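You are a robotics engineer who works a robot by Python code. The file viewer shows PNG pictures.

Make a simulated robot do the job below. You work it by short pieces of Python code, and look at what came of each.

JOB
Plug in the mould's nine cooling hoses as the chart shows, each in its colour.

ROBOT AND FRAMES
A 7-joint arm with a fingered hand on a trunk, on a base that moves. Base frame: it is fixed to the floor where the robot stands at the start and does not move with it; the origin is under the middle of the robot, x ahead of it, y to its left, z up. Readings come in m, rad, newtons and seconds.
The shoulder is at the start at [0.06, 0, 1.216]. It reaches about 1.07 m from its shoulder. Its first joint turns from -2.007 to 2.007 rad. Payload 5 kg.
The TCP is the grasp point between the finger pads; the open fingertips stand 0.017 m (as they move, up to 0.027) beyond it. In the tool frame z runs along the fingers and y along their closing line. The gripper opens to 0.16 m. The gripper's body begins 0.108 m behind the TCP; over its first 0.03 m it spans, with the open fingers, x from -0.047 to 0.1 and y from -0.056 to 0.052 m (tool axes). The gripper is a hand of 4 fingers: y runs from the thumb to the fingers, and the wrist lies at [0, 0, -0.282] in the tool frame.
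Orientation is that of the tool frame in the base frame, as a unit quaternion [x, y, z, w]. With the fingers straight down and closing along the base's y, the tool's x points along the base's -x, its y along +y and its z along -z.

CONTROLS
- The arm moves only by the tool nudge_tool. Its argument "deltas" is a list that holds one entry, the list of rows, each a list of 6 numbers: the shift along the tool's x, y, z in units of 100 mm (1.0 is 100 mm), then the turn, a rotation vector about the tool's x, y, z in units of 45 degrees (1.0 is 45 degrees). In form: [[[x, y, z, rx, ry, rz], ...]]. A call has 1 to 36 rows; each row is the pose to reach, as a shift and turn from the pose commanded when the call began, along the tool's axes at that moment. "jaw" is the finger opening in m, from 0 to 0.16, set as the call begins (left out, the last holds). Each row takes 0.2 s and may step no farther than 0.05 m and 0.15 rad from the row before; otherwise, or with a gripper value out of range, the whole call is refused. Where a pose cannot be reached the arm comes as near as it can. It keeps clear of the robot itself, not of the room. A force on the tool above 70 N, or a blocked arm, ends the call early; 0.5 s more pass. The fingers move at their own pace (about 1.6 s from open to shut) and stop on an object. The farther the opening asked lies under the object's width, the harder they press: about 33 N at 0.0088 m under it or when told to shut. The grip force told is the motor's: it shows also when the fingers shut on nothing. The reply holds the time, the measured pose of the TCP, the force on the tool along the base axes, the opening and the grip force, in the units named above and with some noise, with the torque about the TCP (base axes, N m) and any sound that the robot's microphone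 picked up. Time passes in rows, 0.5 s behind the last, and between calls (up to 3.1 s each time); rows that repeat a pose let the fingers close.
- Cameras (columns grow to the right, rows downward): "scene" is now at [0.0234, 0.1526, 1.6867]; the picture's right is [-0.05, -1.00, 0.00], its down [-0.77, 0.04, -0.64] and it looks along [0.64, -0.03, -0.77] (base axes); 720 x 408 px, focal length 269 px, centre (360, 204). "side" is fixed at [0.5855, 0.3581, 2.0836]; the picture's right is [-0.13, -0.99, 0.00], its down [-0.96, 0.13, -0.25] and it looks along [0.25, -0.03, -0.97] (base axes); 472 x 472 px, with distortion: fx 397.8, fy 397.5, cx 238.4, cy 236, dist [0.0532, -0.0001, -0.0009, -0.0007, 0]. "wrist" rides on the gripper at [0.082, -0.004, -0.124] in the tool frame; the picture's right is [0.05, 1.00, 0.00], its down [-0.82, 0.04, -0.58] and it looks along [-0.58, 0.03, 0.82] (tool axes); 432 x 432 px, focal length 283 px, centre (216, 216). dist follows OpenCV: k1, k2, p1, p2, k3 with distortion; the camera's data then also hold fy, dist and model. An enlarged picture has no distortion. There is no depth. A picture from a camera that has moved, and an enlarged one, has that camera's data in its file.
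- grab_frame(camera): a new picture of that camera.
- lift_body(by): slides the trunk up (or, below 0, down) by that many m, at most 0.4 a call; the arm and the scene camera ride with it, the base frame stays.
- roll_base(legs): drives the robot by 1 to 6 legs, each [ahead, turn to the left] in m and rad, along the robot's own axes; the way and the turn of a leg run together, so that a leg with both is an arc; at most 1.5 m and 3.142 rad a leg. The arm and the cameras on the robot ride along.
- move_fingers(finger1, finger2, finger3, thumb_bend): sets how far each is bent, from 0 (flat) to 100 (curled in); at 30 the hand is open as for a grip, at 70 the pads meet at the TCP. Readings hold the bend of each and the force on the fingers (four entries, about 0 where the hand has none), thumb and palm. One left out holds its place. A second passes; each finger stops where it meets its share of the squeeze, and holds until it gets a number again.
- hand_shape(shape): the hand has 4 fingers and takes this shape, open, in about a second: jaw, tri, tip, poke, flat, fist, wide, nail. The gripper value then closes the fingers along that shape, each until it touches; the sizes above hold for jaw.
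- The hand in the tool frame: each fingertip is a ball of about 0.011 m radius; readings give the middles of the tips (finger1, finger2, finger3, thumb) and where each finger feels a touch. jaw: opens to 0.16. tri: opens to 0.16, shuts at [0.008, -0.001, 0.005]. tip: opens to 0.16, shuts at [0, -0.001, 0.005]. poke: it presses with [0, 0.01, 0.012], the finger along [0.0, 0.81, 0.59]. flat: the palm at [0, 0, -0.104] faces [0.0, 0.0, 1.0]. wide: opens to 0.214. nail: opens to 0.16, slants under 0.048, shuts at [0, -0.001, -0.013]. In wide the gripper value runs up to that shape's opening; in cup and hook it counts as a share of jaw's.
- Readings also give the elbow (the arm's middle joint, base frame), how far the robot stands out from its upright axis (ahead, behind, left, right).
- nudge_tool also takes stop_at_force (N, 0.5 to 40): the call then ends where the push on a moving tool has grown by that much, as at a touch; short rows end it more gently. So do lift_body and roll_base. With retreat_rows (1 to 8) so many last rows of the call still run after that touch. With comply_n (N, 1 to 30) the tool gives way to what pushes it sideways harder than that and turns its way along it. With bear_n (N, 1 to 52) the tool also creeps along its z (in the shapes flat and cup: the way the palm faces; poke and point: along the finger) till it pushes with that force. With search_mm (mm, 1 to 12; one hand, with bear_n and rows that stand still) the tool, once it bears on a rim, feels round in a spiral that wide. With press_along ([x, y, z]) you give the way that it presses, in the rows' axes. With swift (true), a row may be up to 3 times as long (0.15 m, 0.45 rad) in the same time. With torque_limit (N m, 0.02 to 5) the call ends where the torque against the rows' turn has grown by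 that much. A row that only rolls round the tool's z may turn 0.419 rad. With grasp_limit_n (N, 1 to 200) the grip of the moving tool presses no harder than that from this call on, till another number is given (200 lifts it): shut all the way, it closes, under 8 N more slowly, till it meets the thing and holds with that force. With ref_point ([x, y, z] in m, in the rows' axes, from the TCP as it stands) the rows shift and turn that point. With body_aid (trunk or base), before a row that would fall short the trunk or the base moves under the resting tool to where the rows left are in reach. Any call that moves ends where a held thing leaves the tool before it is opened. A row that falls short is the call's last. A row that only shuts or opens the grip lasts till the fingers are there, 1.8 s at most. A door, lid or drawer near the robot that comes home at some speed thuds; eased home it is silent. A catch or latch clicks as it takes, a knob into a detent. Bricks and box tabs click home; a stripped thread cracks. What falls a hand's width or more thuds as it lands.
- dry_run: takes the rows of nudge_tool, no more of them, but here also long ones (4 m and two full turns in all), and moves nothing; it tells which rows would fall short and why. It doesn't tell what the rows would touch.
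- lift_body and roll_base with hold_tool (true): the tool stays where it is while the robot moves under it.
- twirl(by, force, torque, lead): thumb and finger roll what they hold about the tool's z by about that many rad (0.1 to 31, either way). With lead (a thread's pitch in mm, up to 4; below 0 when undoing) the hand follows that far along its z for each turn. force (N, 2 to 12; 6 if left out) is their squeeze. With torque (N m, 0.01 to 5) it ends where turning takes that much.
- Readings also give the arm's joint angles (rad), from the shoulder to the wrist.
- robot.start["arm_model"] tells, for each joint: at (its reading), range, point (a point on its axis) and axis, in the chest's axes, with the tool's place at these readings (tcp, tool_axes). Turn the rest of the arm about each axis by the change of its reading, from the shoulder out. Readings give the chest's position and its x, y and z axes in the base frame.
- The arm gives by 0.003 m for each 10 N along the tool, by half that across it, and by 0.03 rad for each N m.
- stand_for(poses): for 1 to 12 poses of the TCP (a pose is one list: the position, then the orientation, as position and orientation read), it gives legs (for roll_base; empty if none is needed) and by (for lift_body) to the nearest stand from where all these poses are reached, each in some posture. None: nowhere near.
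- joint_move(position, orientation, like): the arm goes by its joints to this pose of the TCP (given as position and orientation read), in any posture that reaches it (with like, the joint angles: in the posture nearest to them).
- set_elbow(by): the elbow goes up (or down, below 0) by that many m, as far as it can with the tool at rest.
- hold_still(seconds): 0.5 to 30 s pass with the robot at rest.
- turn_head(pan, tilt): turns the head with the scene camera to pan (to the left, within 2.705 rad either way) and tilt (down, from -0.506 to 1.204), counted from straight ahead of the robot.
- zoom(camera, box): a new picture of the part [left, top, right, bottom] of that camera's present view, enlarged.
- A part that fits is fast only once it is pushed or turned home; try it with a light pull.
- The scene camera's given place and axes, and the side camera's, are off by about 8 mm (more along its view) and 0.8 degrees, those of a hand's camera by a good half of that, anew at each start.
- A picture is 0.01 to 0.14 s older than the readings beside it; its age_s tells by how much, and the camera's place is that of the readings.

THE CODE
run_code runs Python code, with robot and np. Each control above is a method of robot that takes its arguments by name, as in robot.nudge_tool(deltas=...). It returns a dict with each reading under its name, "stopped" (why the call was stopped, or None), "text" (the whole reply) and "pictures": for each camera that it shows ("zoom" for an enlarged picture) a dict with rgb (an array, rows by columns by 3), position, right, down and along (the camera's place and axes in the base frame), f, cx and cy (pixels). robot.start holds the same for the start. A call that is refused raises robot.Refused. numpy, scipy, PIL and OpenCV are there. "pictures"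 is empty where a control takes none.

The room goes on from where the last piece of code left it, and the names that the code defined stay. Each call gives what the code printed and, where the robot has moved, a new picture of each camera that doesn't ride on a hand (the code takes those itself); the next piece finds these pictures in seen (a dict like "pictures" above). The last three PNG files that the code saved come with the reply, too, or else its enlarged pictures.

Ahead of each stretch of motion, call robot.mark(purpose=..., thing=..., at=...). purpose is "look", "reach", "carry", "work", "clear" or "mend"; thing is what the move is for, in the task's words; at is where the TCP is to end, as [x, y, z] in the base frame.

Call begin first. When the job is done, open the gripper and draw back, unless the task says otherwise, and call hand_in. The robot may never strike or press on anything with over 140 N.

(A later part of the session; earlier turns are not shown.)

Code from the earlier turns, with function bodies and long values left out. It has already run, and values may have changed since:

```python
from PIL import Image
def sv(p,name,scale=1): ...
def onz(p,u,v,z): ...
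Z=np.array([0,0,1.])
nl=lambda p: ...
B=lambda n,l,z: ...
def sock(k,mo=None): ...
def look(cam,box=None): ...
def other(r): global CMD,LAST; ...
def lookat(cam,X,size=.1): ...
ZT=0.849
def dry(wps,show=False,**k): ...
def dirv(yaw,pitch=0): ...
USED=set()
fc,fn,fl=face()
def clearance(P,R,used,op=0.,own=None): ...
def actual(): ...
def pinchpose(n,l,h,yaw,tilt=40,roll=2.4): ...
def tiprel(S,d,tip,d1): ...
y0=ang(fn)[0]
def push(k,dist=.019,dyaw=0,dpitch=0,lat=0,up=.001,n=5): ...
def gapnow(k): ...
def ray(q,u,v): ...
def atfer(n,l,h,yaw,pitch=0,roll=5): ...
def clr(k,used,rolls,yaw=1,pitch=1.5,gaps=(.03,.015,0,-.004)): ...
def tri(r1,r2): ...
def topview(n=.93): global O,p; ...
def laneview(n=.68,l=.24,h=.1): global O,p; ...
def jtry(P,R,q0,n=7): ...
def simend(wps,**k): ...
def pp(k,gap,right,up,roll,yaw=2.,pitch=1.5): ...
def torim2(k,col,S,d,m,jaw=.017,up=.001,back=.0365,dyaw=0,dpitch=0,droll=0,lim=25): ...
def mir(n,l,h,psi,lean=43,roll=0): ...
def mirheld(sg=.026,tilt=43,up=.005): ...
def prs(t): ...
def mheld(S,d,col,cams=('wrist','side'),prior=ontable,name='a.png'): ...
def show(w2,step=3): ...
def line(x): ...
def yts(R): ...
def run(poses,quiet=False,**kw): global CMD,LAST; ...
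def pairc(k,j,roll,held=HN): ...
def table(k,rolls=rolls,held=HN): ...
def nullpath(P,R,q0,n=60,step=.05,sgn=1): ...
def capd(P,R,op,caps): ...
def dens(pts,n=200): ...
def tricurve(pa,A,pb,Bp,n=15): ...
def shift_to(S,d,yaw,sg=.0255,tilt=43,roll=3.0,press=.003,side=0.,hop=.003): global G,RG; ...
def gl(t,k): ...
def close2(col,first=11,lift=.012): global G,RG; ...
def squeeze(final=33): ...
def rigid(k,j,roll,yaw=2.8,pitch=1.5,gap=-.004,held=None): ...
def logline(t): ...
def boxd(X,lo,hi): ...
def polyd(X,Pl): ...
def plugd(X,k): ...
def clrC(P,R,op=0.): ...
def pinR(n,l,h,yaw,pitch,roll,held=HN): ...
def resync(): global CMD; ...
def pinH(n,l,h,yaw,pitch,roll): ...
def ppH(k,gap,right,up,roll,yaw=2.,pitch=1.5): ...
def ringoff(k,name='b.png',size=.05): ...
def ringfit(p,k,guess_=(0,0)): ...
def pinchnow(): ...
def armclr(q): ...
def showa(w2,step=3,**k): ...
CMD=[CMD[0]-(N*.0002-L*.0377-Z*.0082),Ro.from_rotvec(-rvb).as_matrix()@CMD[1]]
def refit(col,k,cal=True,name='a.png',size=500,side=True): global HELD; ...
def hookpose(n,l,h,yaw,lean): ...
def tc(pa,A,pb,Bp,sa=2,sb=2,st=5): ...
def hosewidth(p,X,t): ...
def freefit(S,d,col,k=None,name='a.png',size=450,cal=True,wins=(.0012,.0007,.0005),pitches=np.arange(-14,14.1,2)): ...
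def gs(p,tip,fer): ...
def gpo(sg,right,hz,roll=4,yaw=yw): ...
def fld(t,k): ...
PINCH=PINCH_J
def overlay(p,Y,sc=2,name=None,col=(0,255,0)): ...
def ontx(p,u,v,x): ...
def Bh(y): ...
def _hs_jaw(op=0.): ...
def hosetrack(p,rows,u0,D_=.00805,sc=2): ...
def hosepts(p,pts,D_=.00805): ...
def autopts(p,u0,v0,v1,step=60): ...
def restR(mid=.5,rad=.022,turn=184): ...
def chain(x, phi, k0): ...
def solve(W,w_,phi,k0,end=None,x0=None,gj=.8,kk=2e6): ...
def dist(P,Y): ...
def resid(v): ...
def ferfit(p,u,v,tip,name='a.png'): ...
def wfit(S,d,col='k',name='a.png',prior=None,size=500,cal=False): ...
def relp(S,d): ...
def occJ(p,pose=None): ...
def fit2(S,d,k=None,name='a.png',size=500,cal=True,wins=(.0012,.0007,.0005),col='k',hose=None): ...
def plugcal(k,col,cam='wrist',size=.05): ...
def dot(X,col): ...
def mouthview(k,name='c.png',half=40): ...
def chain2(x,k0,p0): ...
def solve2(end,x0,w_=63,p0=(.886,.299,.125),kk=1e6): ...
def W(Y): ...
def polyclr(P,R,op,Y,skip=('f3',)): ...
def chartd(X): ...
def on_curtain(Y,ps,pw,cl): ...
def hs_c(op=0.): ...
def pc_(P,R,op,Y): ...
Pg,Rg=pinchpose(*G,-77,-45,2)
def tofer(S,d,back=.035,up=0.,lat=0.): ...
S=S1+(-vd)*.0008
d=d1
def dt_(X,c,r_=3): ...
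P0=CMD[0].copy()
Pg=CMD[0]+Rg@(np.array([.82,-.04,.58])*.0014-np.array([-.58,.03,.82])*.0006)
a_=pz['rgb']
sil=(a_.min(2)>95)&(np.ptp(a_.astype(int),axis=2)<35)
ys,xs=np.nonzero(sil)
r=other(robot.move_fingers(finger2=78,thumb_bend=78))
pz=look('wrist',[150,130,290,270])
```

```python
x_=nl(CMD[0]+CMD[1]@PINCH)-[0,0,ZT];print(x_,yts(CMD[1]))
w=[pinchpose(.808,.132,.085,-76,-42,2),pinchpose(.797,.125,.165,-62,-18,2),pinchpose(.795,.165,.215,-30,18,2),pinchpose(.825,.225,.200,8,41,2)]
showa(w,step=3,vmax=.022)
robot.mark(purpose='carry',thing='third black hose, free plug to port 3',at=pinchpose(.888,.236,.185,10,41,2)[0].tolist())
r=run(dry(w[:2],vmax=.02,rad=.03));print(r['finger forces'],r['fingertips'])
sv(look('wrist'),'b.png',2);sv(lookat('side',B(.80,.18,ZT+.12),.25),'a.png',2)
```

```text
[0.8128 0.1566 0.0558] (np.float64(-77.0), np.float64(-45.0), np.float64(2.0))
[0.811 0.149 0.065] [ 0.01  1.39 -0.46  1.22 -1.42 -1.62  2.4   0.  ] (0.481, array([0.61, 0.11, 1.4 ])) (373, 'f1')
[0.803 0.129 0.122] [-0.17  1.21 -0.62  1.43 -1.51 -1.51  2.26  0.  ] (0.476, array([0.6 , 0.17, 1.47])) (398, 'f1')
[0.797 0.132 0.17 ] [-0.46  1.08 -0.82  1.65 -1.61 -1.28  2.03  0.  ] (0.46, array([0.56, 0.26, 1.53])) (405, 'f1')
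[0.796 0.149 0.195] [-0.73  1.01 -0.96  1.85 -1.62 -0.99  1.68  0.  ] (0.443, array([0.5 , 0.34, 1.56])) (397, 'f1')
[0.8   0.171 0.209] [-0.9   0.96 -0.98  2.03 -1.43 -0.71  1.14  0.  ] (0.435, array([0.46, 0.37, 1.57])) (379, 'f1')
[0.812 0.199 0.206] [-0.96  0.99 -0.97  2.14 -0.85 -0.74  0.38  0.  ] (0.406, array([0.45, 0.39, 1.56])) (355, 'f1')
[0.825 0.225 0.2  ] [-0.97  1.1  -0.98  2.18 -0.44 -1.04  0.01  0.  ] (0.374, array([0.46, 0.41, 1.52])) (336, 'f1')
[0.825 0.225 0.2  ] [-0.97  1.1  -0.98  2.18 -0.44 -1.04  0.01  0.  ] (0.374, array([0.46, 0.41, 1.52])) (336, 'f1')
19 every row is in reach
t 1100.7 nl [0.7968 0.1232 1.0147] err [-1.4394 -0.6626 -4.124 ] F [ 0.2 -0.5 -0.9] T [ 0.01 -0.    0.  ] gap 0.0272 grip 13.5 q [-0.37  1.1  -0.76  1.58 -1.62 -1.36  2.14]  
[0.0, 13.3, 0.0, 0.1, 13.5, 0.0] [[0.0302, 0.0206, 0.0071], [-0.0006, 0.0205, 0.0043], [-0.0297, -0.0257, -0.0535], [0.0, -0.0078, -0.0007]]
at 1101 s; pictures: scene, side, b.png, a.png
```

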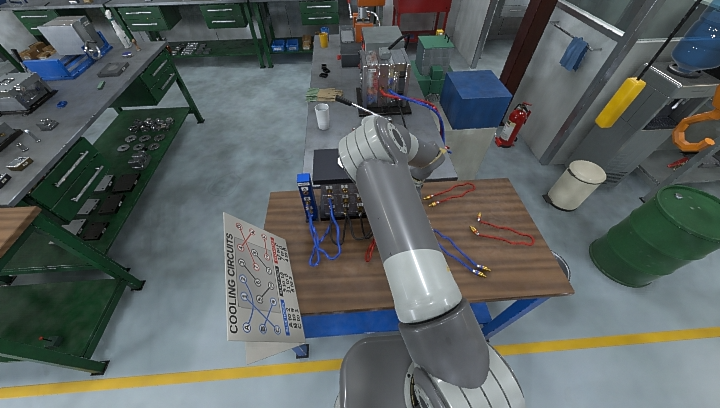

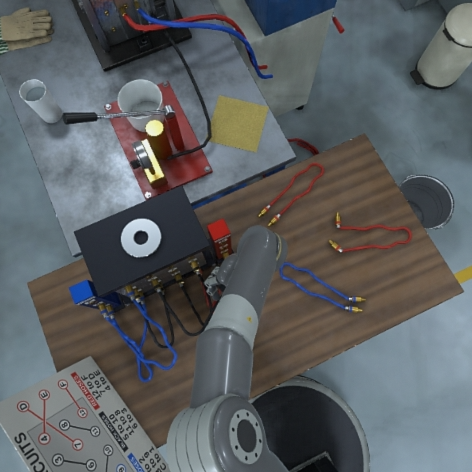

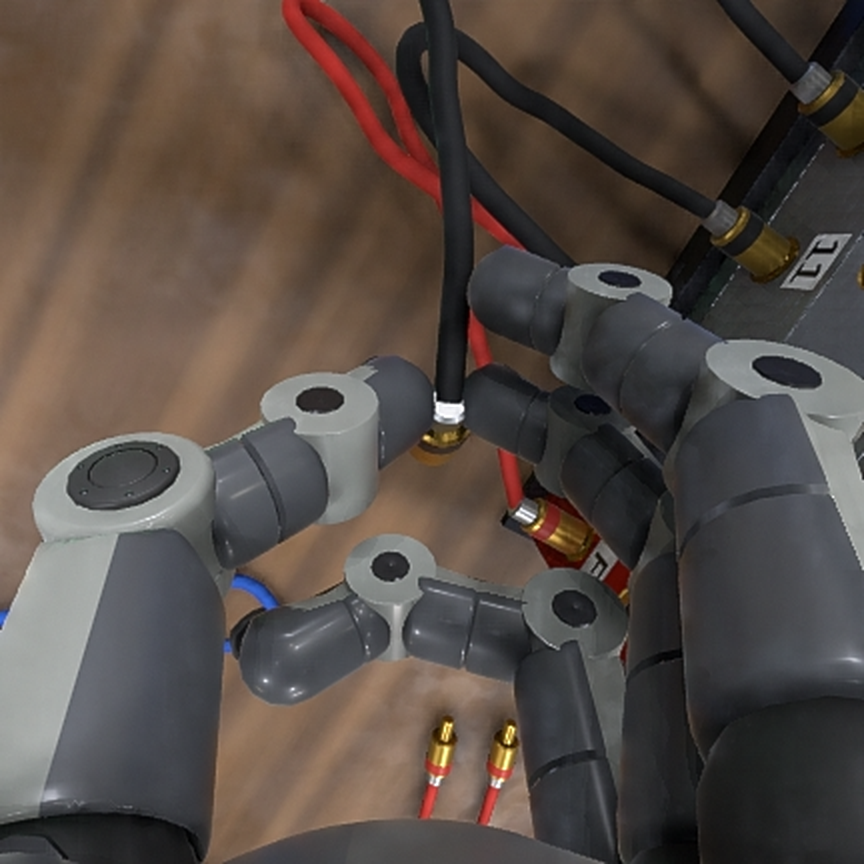

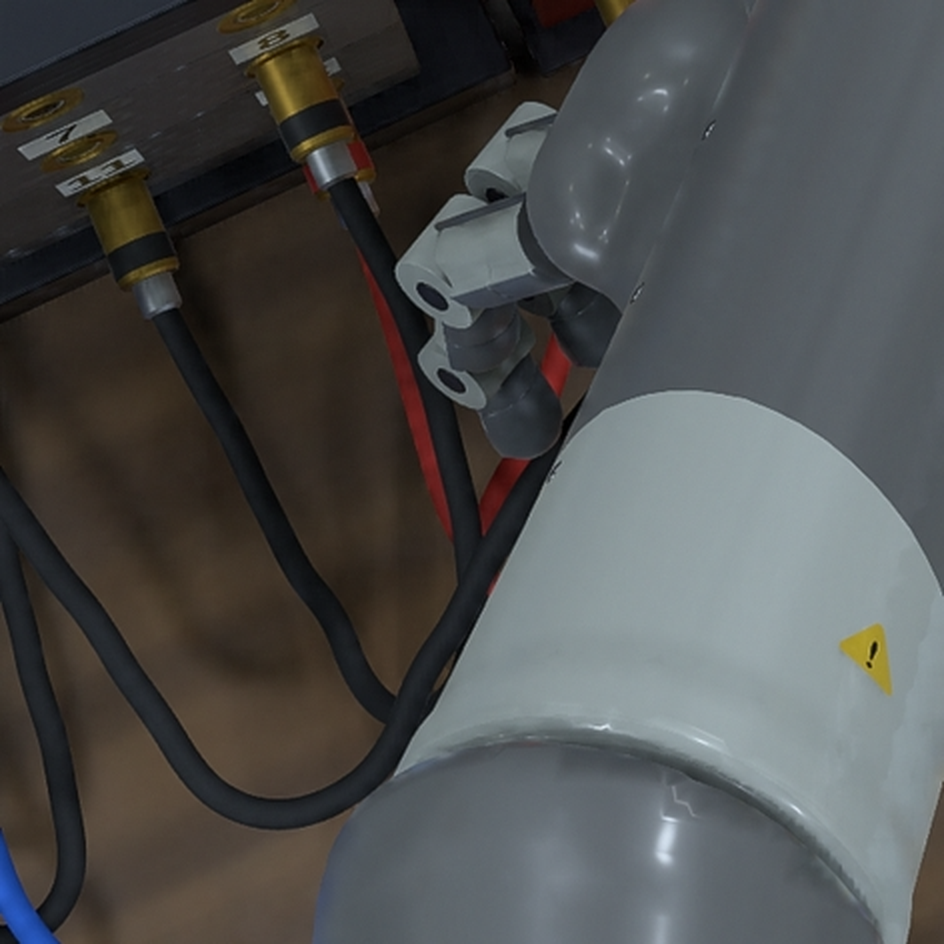

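```python
r=run(dry(w[2:],vmax=.022,rad=.03));print(r['finger forces'],r['fingertips'])
P,R=actual();dt=np.array([-.72,-.17,.67]);dt/=np.linalg.norm(dt);d=R@dt;S=P+R@np.array([-.0005,.0065,.002])+d*.036
S,d=fit2(S,d,'3',cal=False,wins=(.002,.0012,.0007))
sv(look('wrist'),'b.png',2);sv(lookat('side',B(.84,.24,ZT+.18),.2),'c.png',2)
```

```text
t 1104.1 nl [0.8196 0.2239 1.0514] err [-2.0401 -1.2227 -1.4332] F [0.2 0.4 0.1] T [ 0.01  0.03 -0.02] gap 0.0267 grip 12.8 q [-0.98  1.12 -0.99  2.18 -0.43 -1.06  0.03]  
[0.0, 12.5, 0.0, 0.0, 13.2, 0.1] [[0.0304, 0.0199, 0.0058], [-0.0006, 0.0205, 0.0043], [-0.0297, -0.0257, -0.0535], [0.0, -0.0078, -0.0007]]
S [0.8552 0.2309 0.2003] dir (-2.6, -2.1) [-54.1  -9.2  14.8]
back 35.7 lat -0.1 up -0.2 | t 42.3 yaw -12.8
at 1104 s; pictures: scene, side, a.png, b.png, c.png
```

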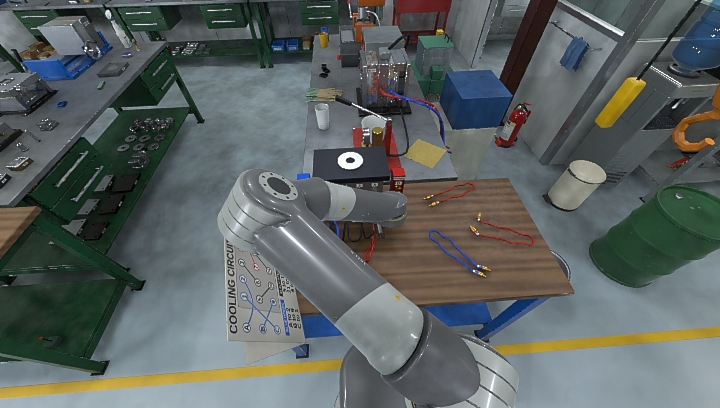

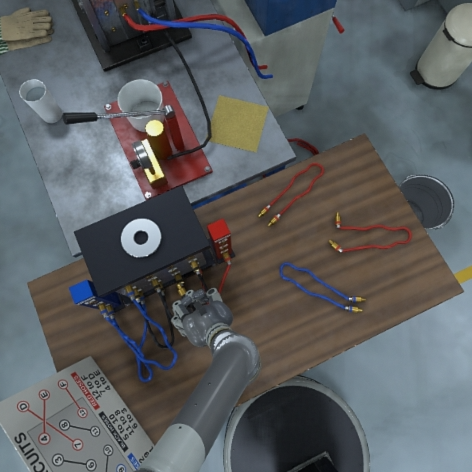

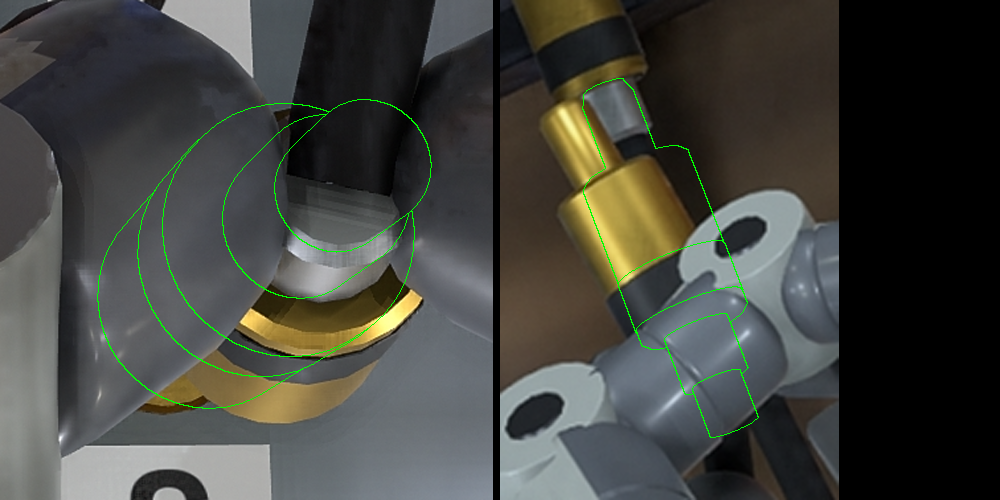

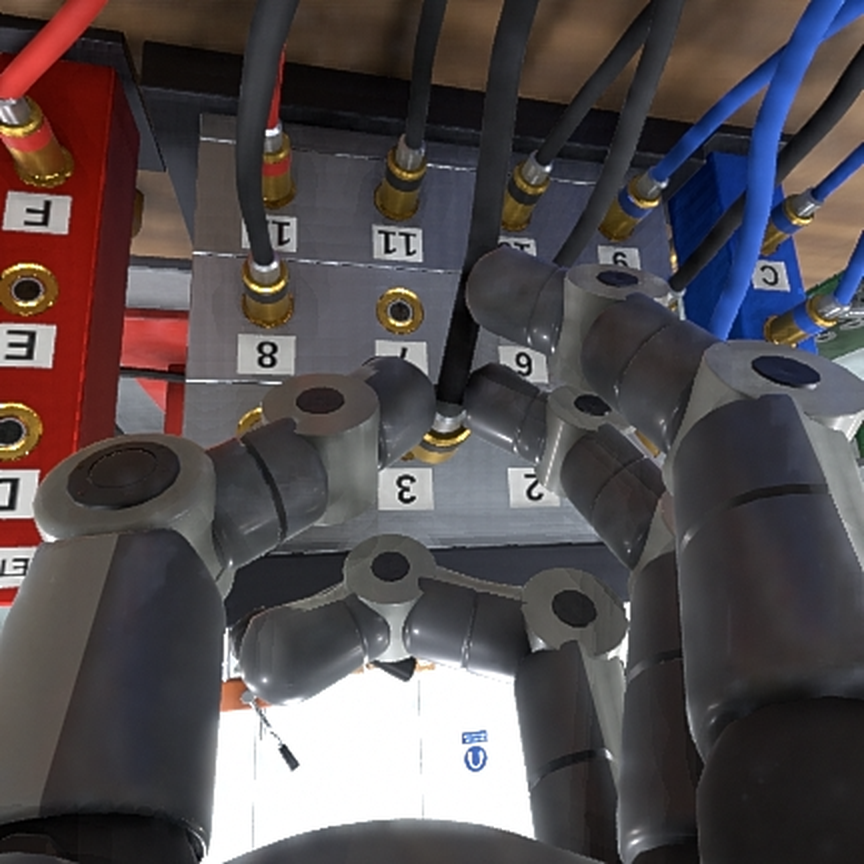

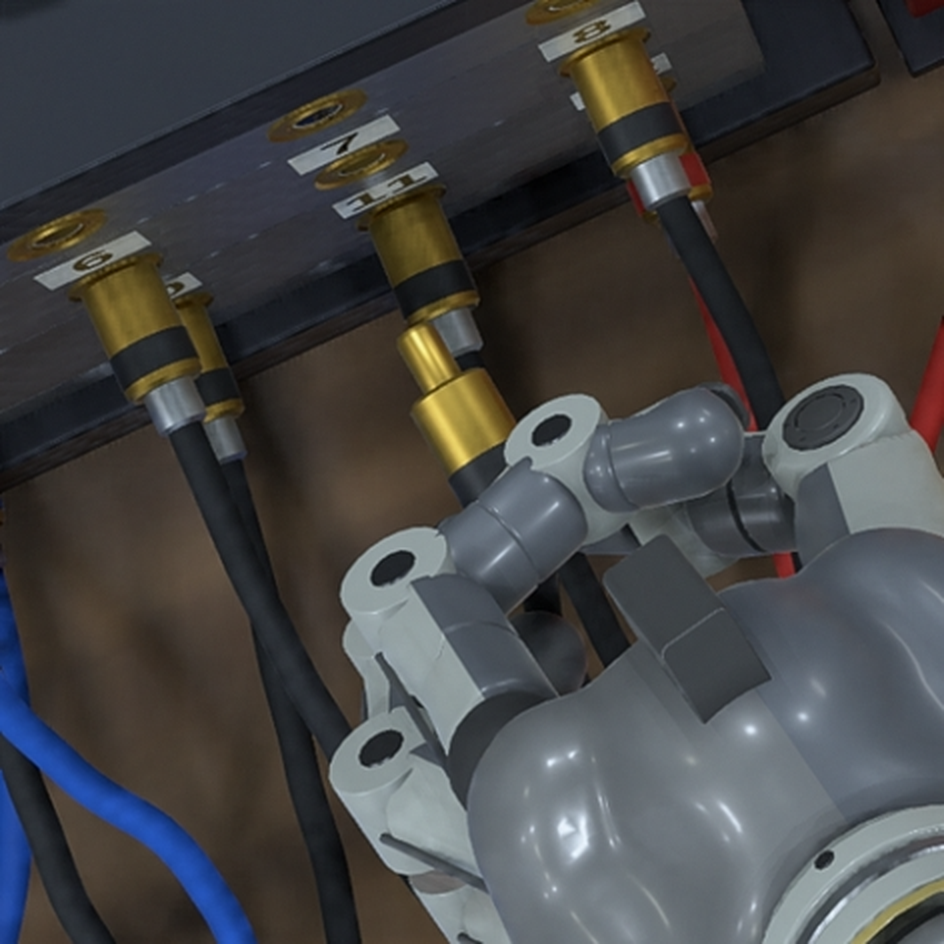

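```python
ps=lookat('side',B(.84,.24,ZT+.18),.2);m,P,R=pinchnow();print(nl(m)-[0,0,ZT])
tip=onz(ps,417/2,328/2,m[2]-.001);d=tip-m;print(np.linalg.norm(d));d/=np.linalg.norm(d);S=tip-d*.014
S,d=fit2(S,d,'3',cal=False,wins=(.0012,.0007,.0005),hose=(.04,.004,.008))
```

```text
[0.8196 0.2324 0.2014]
0.04961476241170331
S [0.8548 0.2359 0.2014] dir (5.2, -0.2) [-54.5  -2.3  16.3]
back 35.4 lat -0.3 up -0.1 | t 41.0 yaw -4.9
at 1104 s; pictures: a.png
```

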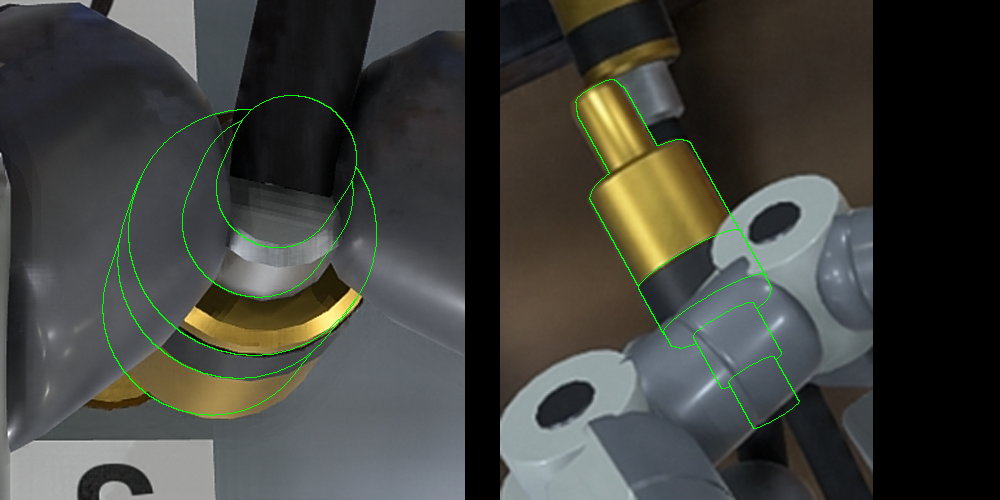

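```python
P,R=actual();sT,dT=R.T@(S-P),R.T@d
tg=tiprel(S,d,sock('3')-fn*.004,fn)
print([(round(a*1e3),b) for a,b in clearance(tg[0]+fn*.02,tg[1],USED,.004)][:4])
r=run(dry([(tg[0]-fn*.018+Z*.002,tg[1]),tg],vmax=.018,rad=.015)+[tg]);print(r['finger forces'])
P,R=actual();S,d=P+R@sT,R@dT
S,d=fit2(S,d,'3',cal=False,hose=(.04,.004,.008))
sh6,im6=plugcal('6','k');sh8,im8=plugcal('8','k');sh1,im1=plugcal('1','b');sh6s,im6s=plugcal('6','k','side',.07);sh8s,im8s=plugcal('8','k','side',.07)
Image.fromarray(np.hstack([im6,im8,im1,im8s])).save('b.png');mouthview('3')
```

```text
[(13, 'f3-top'), (15, 'th-face'), (46, 'th-8'), (49, 'f1-6')]
t 1105.5 nl [0.8692 0.2308 1.0362] err [-2.0744 -0.9517 -0.1007] F [-0.2 -0.5 -0.2] T [ 0.    0.   -0.02] gap 0.0268 grip 13.1 q [-0.95  1.17 -0.95  2.03 -0.47 -0.89  0.11]  
[0.1, 12.8, 0.0, 0.0, 13.4, 0.0]
S [0.9052 0.2398 0.1849] dir (1.9, 0.3) [-4.1  1.   0. ]
back 35.0 lat 0.3 up 0.2 | t 40.9 yaw -2.9
wrist 6 [-3.  2.] [-24.9  -3.2   2.1] (0.3, -0.0)
wrist 8 [0. 0.] [-24.9  -0.    0. ] (-0.6, 0.0)
wrist 1 [-4.  1.] [-25.  -4.   1.] (-0.3, -0.0)
side 6 [-1.  0.] [-25.3  -1.   -0. ] (-0.1, 0.0)
side 8 [0. 0.] [-25.2   0.1  -0. ] (-0.3, 0.0)
at 1105 s; pictures: scene, side, a.png, b.png, c.png
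```

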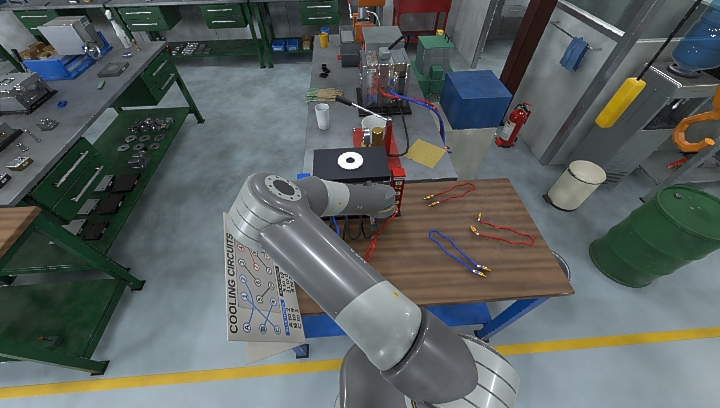

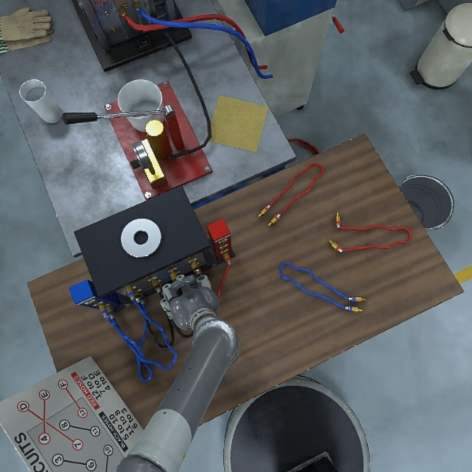

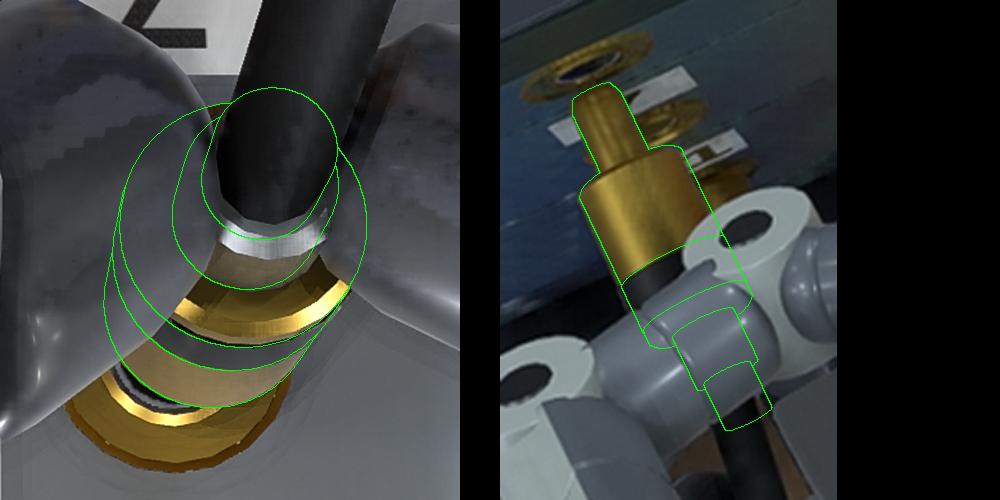

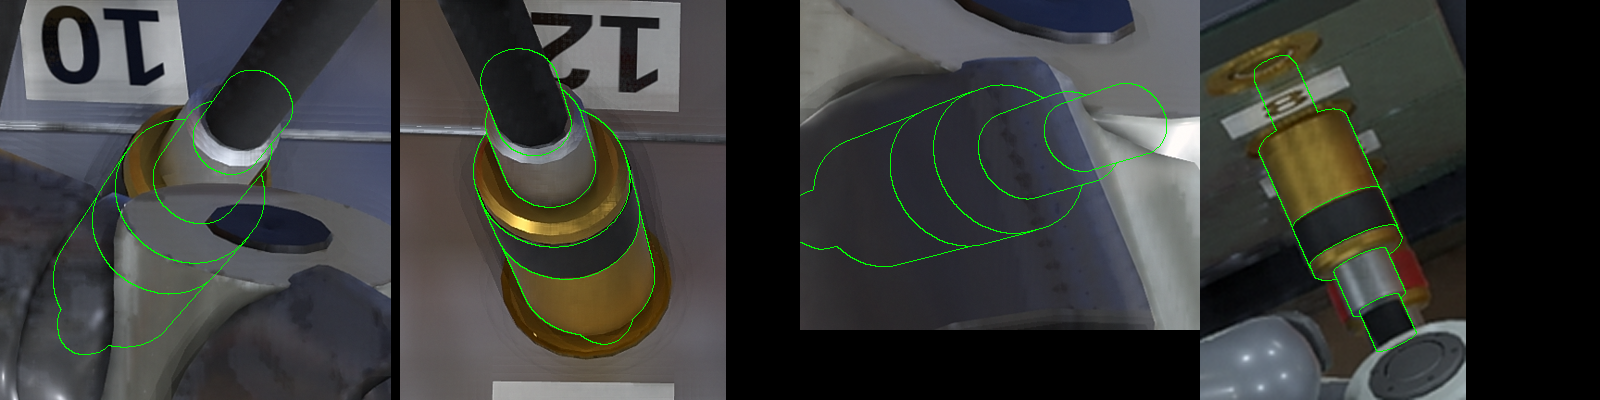

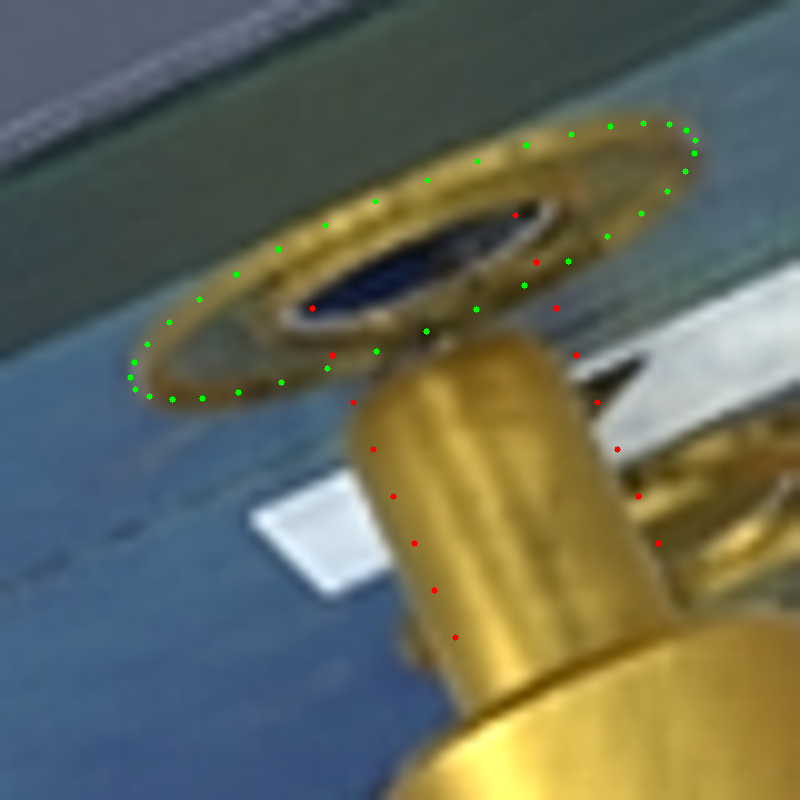

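```python
robot.mark(purpose='work',thing='third black hose, plug into port 3',at=(CMD[0]+fn*.02).tolist())
P,R=actual();sT,dT=R.T@(S-P),R.T@d
tg=tiprel(S,d,sock('3')-fn*.003+fl*.0001,dirv(y0+.7,0))
r=run([tg,(tg[0]+fn*.003,tg[1]),(tg[0]+fn*.006,tg[1]),(tg[0]+fn*.0085,tg[1])]);print(r['finger forces'],r.get('heard'))
P,R=actual();S,d=P+R@sT,R@dT
S,d=fit2(S,d,'3',cal=False,hose=(.04,.004,.008));mouthview('3')
```

```text
t 1106.5 nl [0.8775 0.2326 1.036 ] err [-3.1112  0.5677 -0.5324] F [-3.5  0.4 -1.1] T [-0.02  0.01  0.04] gap 0.0267 grip 13.7 q [-0.95  1.18 -0.95  2.   -0.49 -0.85  0.14]  
[0.0, 13.2, 0.0, 0.0, 14.5, 0.1] None
S [0.9126 0.2397 0.1859] dir (-0.3, -0.2) [3.3 0.5 0.8]
back 33.6 lat 0.4 up -0.5 | t 41.3 yaw -3.6
at 1106 s; pictures: scene, side, a.png, c.png
```

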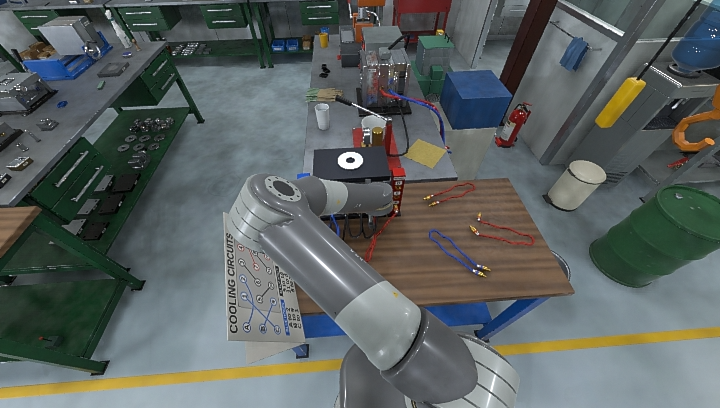

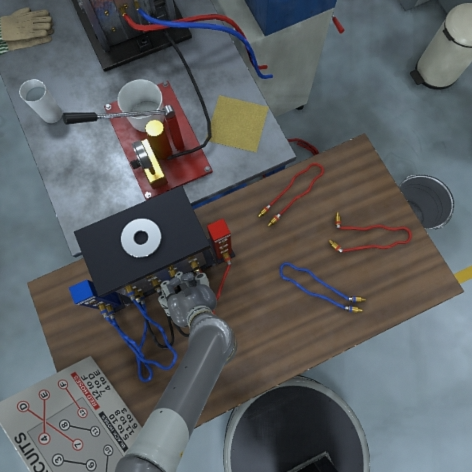

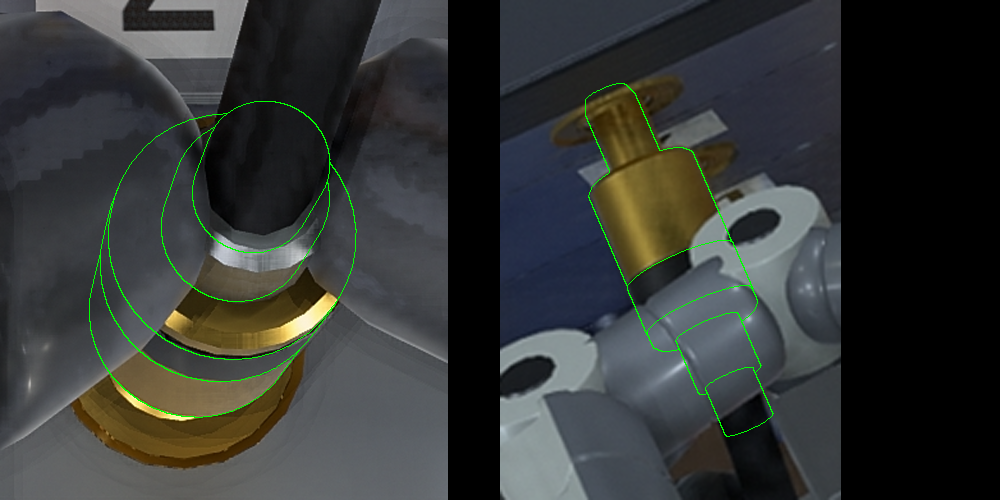

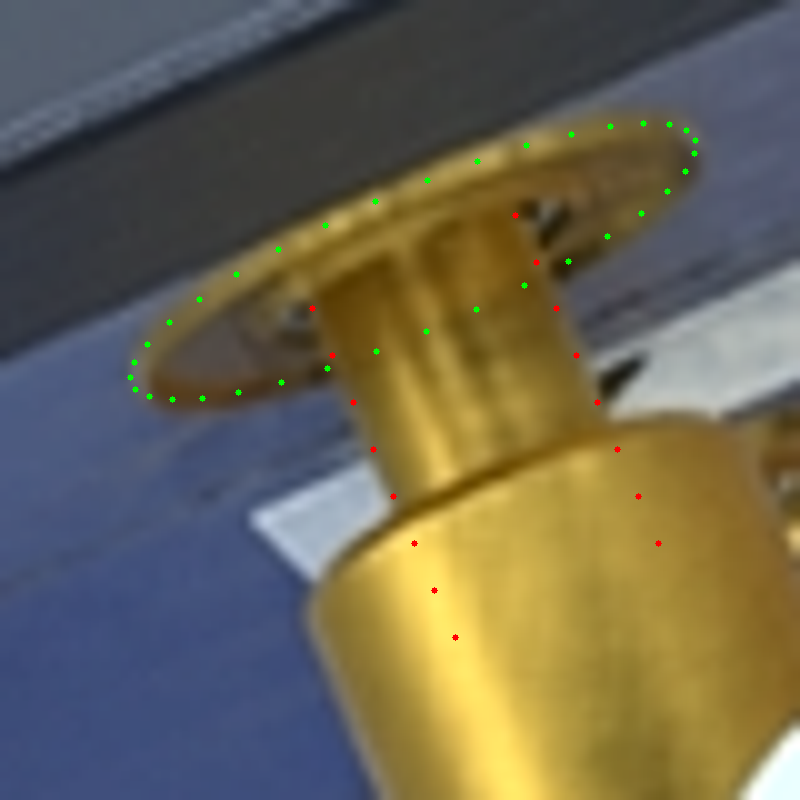

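```python
P0,R0=CMD[0].copy(),CMD[1].copy()
r=run([(P0-Z*.001-fn*.0005,R0),(P0-Z*.001+fn*.002,R0),(P0-Z*.001+fn*.0045,R0)]);print(r['finger forces'],r.get('heard'))
P,R=actual();S,d=P+R@sT,R@dT
S,d=fit2(S-d*.001,d,'3',cal=False,hose=(.04,.004,.008))
```

```text
t 1107.3 nl [0.8819 0.2315 1.0343] err [-3.2387 -0.5159 -1.2324] F [-6.6  0.8 -0.5] T [-0.03  0.04  0.08] gap 0.0267 grip 14.4 q [-0.94  1.18 -0.95  1.99 -0.5  -0.85  0.14]  
[0.0, 14.1, 0.1, 0.1, 14.7, 0.1] None
S [0.917  0.2393 0.1858] dir (-1.2, 3.0) [ 7.6 -0.2  1.5]
back 33.9 lat -0.5 up 0.4 | t 37.9 yaw -4.3
at 1107 s; pictures: scene, side, a.png
```

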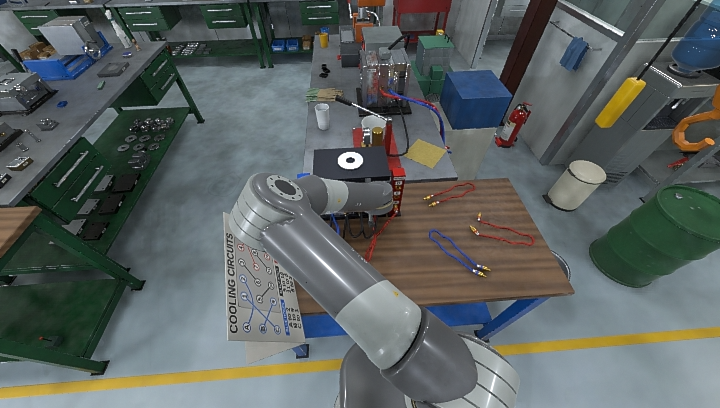

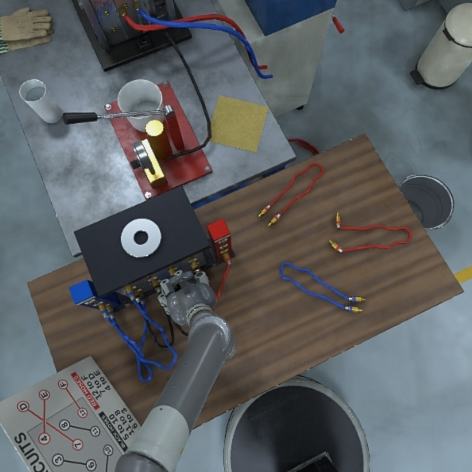

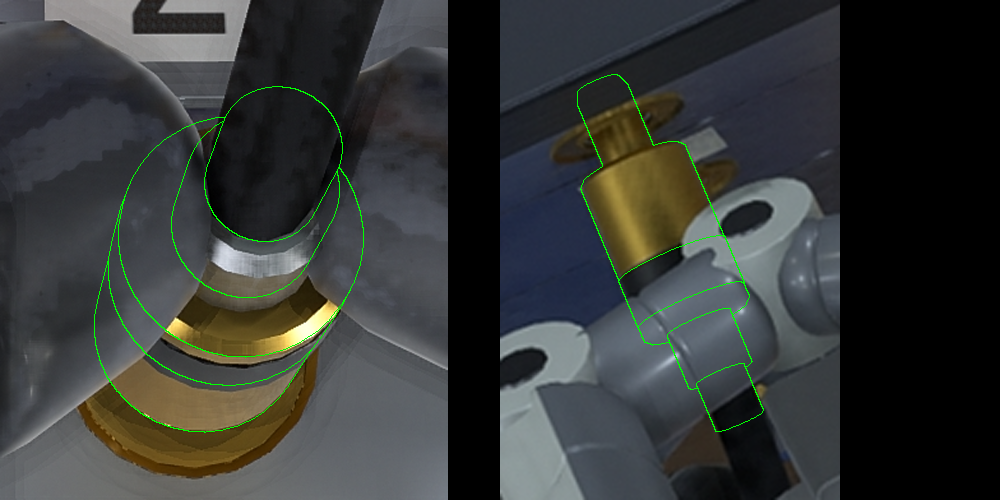

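```python
r=push('3',dist=.014,up=.0005,n=4)
sv(lookat('side',sock('3')-fn*.02,.09),'a.png',1);sv(look('wrist'),'b.png',2)
```

```text
t 1108.5 nl [0.8891 0.2306 1.0357] err [-10.0843  -1.406   -0.3324] F [-21.1  -2.2  -1.1] T [-0.02  0.01  0.21] gap 0.0264 grip 18.8 q [-0.92  1.18 -0.94  1.95 -0.56 -0.82  0.17]  {'heard': 'snap'}
  ff [0.0, 18.1, 0.1, 0.0, 20.1, 0.1] f3 gap 18.4 heard snap
at 1108 s; pictures: scene, side, a.png, b.png
```

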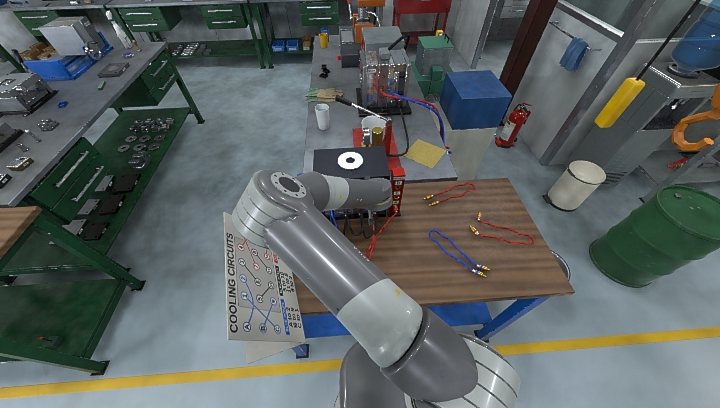

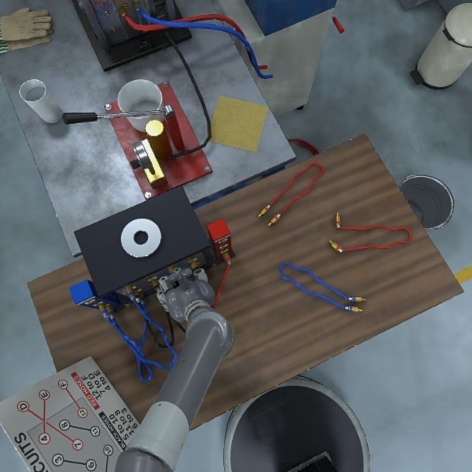

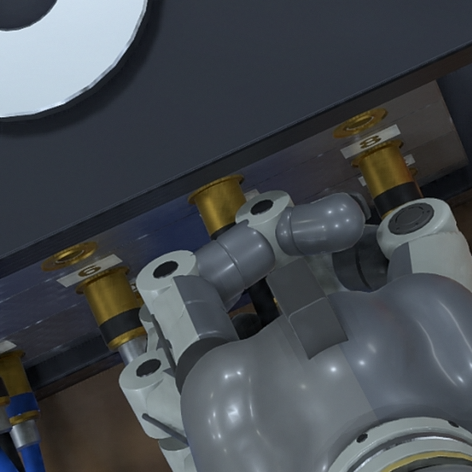

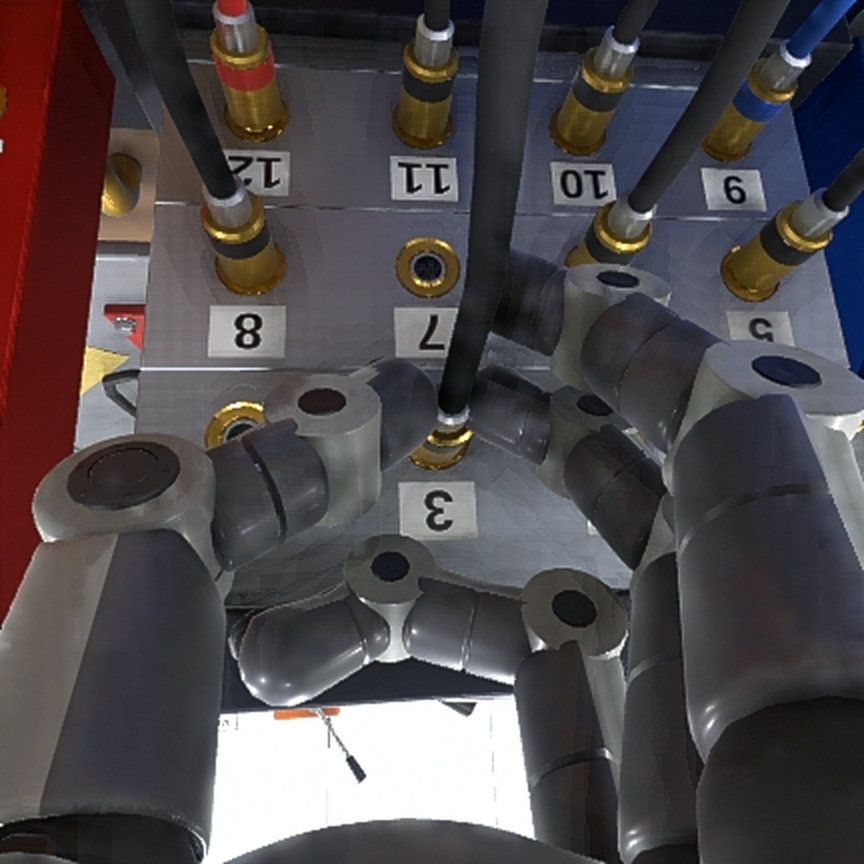

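```python
USED.add('3')
P0,R0=CMD[0].copy(),CMD[1].copy()
robot.mark(purpose='clear',thing='third black hose',at=(P0-fn*.06+Z*.08).tolist())
r=run([(P0-fn*.009,R0)],quiet=True)
r=other(robot.move_fingers(finger1=55,finger2=60,thumb_bend=61));print(r['fingertips'],r['force'])
sv(look('wrist'),'b.png',2);sv(lookat('side',B(.82,.26,ZT+.16),.25),'a.png',1)
```

```text
[[0.0297, 0.0402, 0.0063], [-0.0004, 0.0306, 0.0058], [-0.0297, -0.0257, -0.0535], [0.0003, -0.0315, 0.0037]] [0.7, 1.1, 0.0]
at 1110 s; pictures: scene, side, b.png, a.png
```

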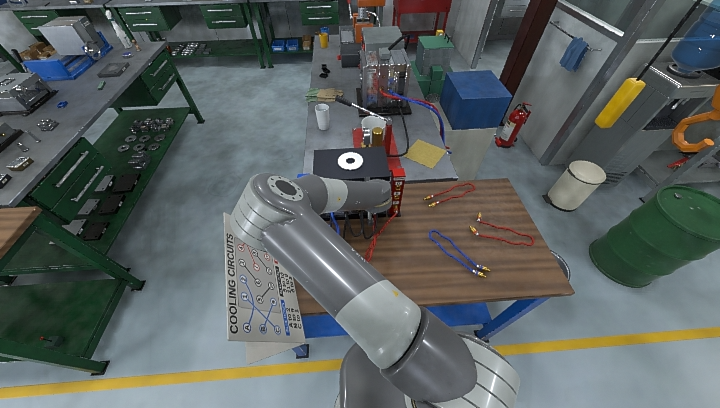

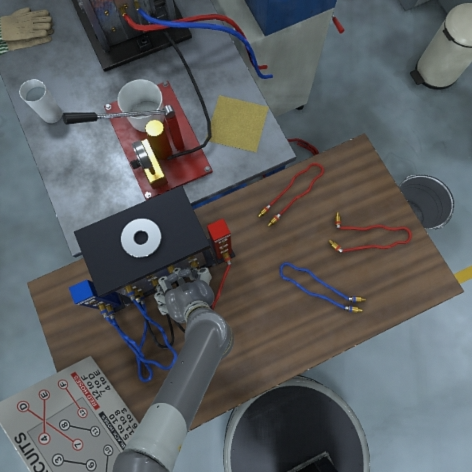

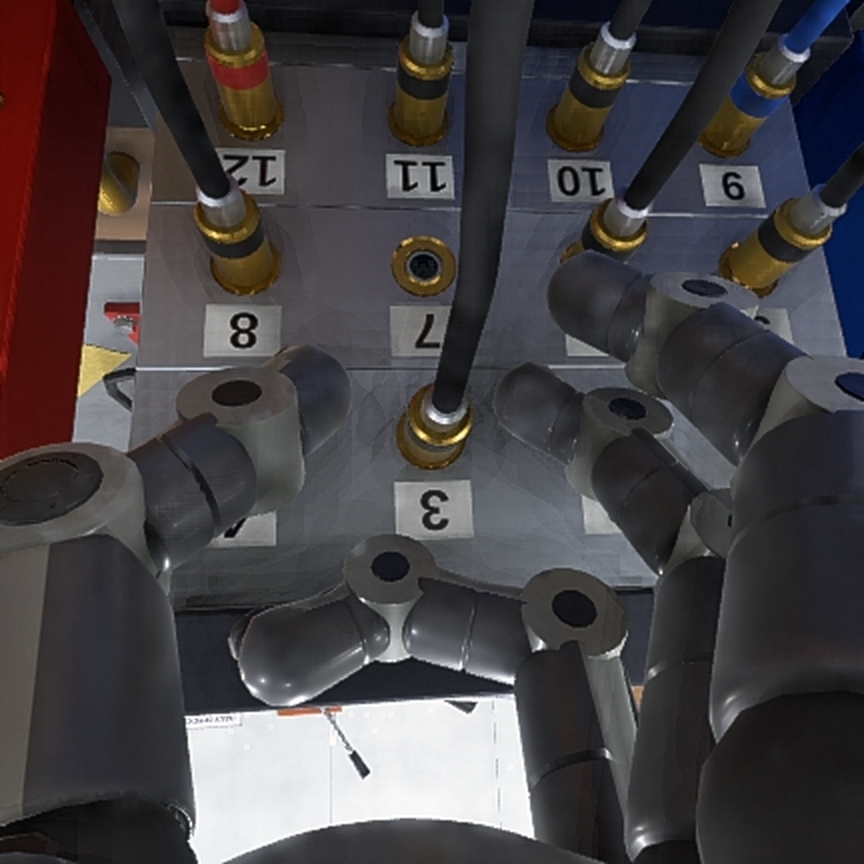

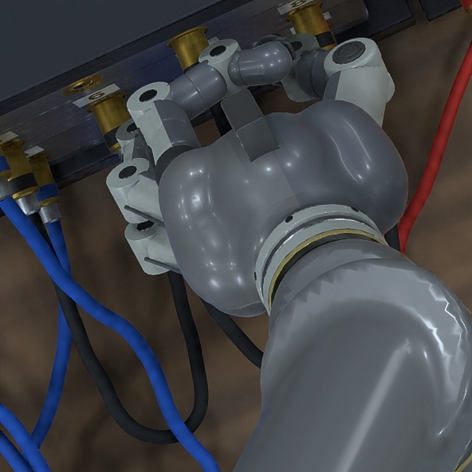

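```python
print([(j['range']) for j in robot.start['arm_model']['joints']] if isinstance(robot.start['arm_model'],dict) and 'joints' in robot.start['arm_model'] else robot.start['arm_model'])
ps=lookat('side',B(.70,-.15,ZT),.32);sv(ps,'a.png',2)
p2=lookat('side',B(.62,-.21,ZT),.1);sv(p2,'b.png',2)
```

```text
{'at': [-0.01798, -0.00367, 0.73513, 1.7476, -0.50388, 1.67395, -1.32418], 'range': [[-1.95477, 1.95477], [-0.31416, 2.70526], [-2.56563, 2.56563], [0.03491, 2.56563], [-2.86234, 2.86234], [-2.86234, 2.86234], [-3.00197, 3.00197]], 'point': [[0.06, -0.0002, -0.0999], [0.06, -0.0002, 0.0001], [0.0595, -0.0002, 0.1161], [0.0874, 0.0268, 0.3871], [0.1827, 0.1162, 0.4042], [0.3749, 0.2962, 0.358], [0.3749, 0.2962, 0.288]], 'axis': [[0.0, 0.0001, -1.0], [-0.018, 0.9998, 0.0001], [-0.0038, -0.0002, 1.0], [-0.684, 0.7295, -0.0024], [0.7188, 0.6734, -0.1731], [-0.2112, 0.8397, -0.5002], [-0.0001, -0.0001, -1.0]], 'slides': [False, False, False, False, False, False, False], 'tcp': [0.3748, 0.2962, 0.0762], 'tool_axes': [[-1.0, 0.0002, 0.0001], [0.0002, 1.0, -0.0001], [-0.0001, -0.0001, -1.0]]}
at 1110 s; pictures: a.png, b.png
```

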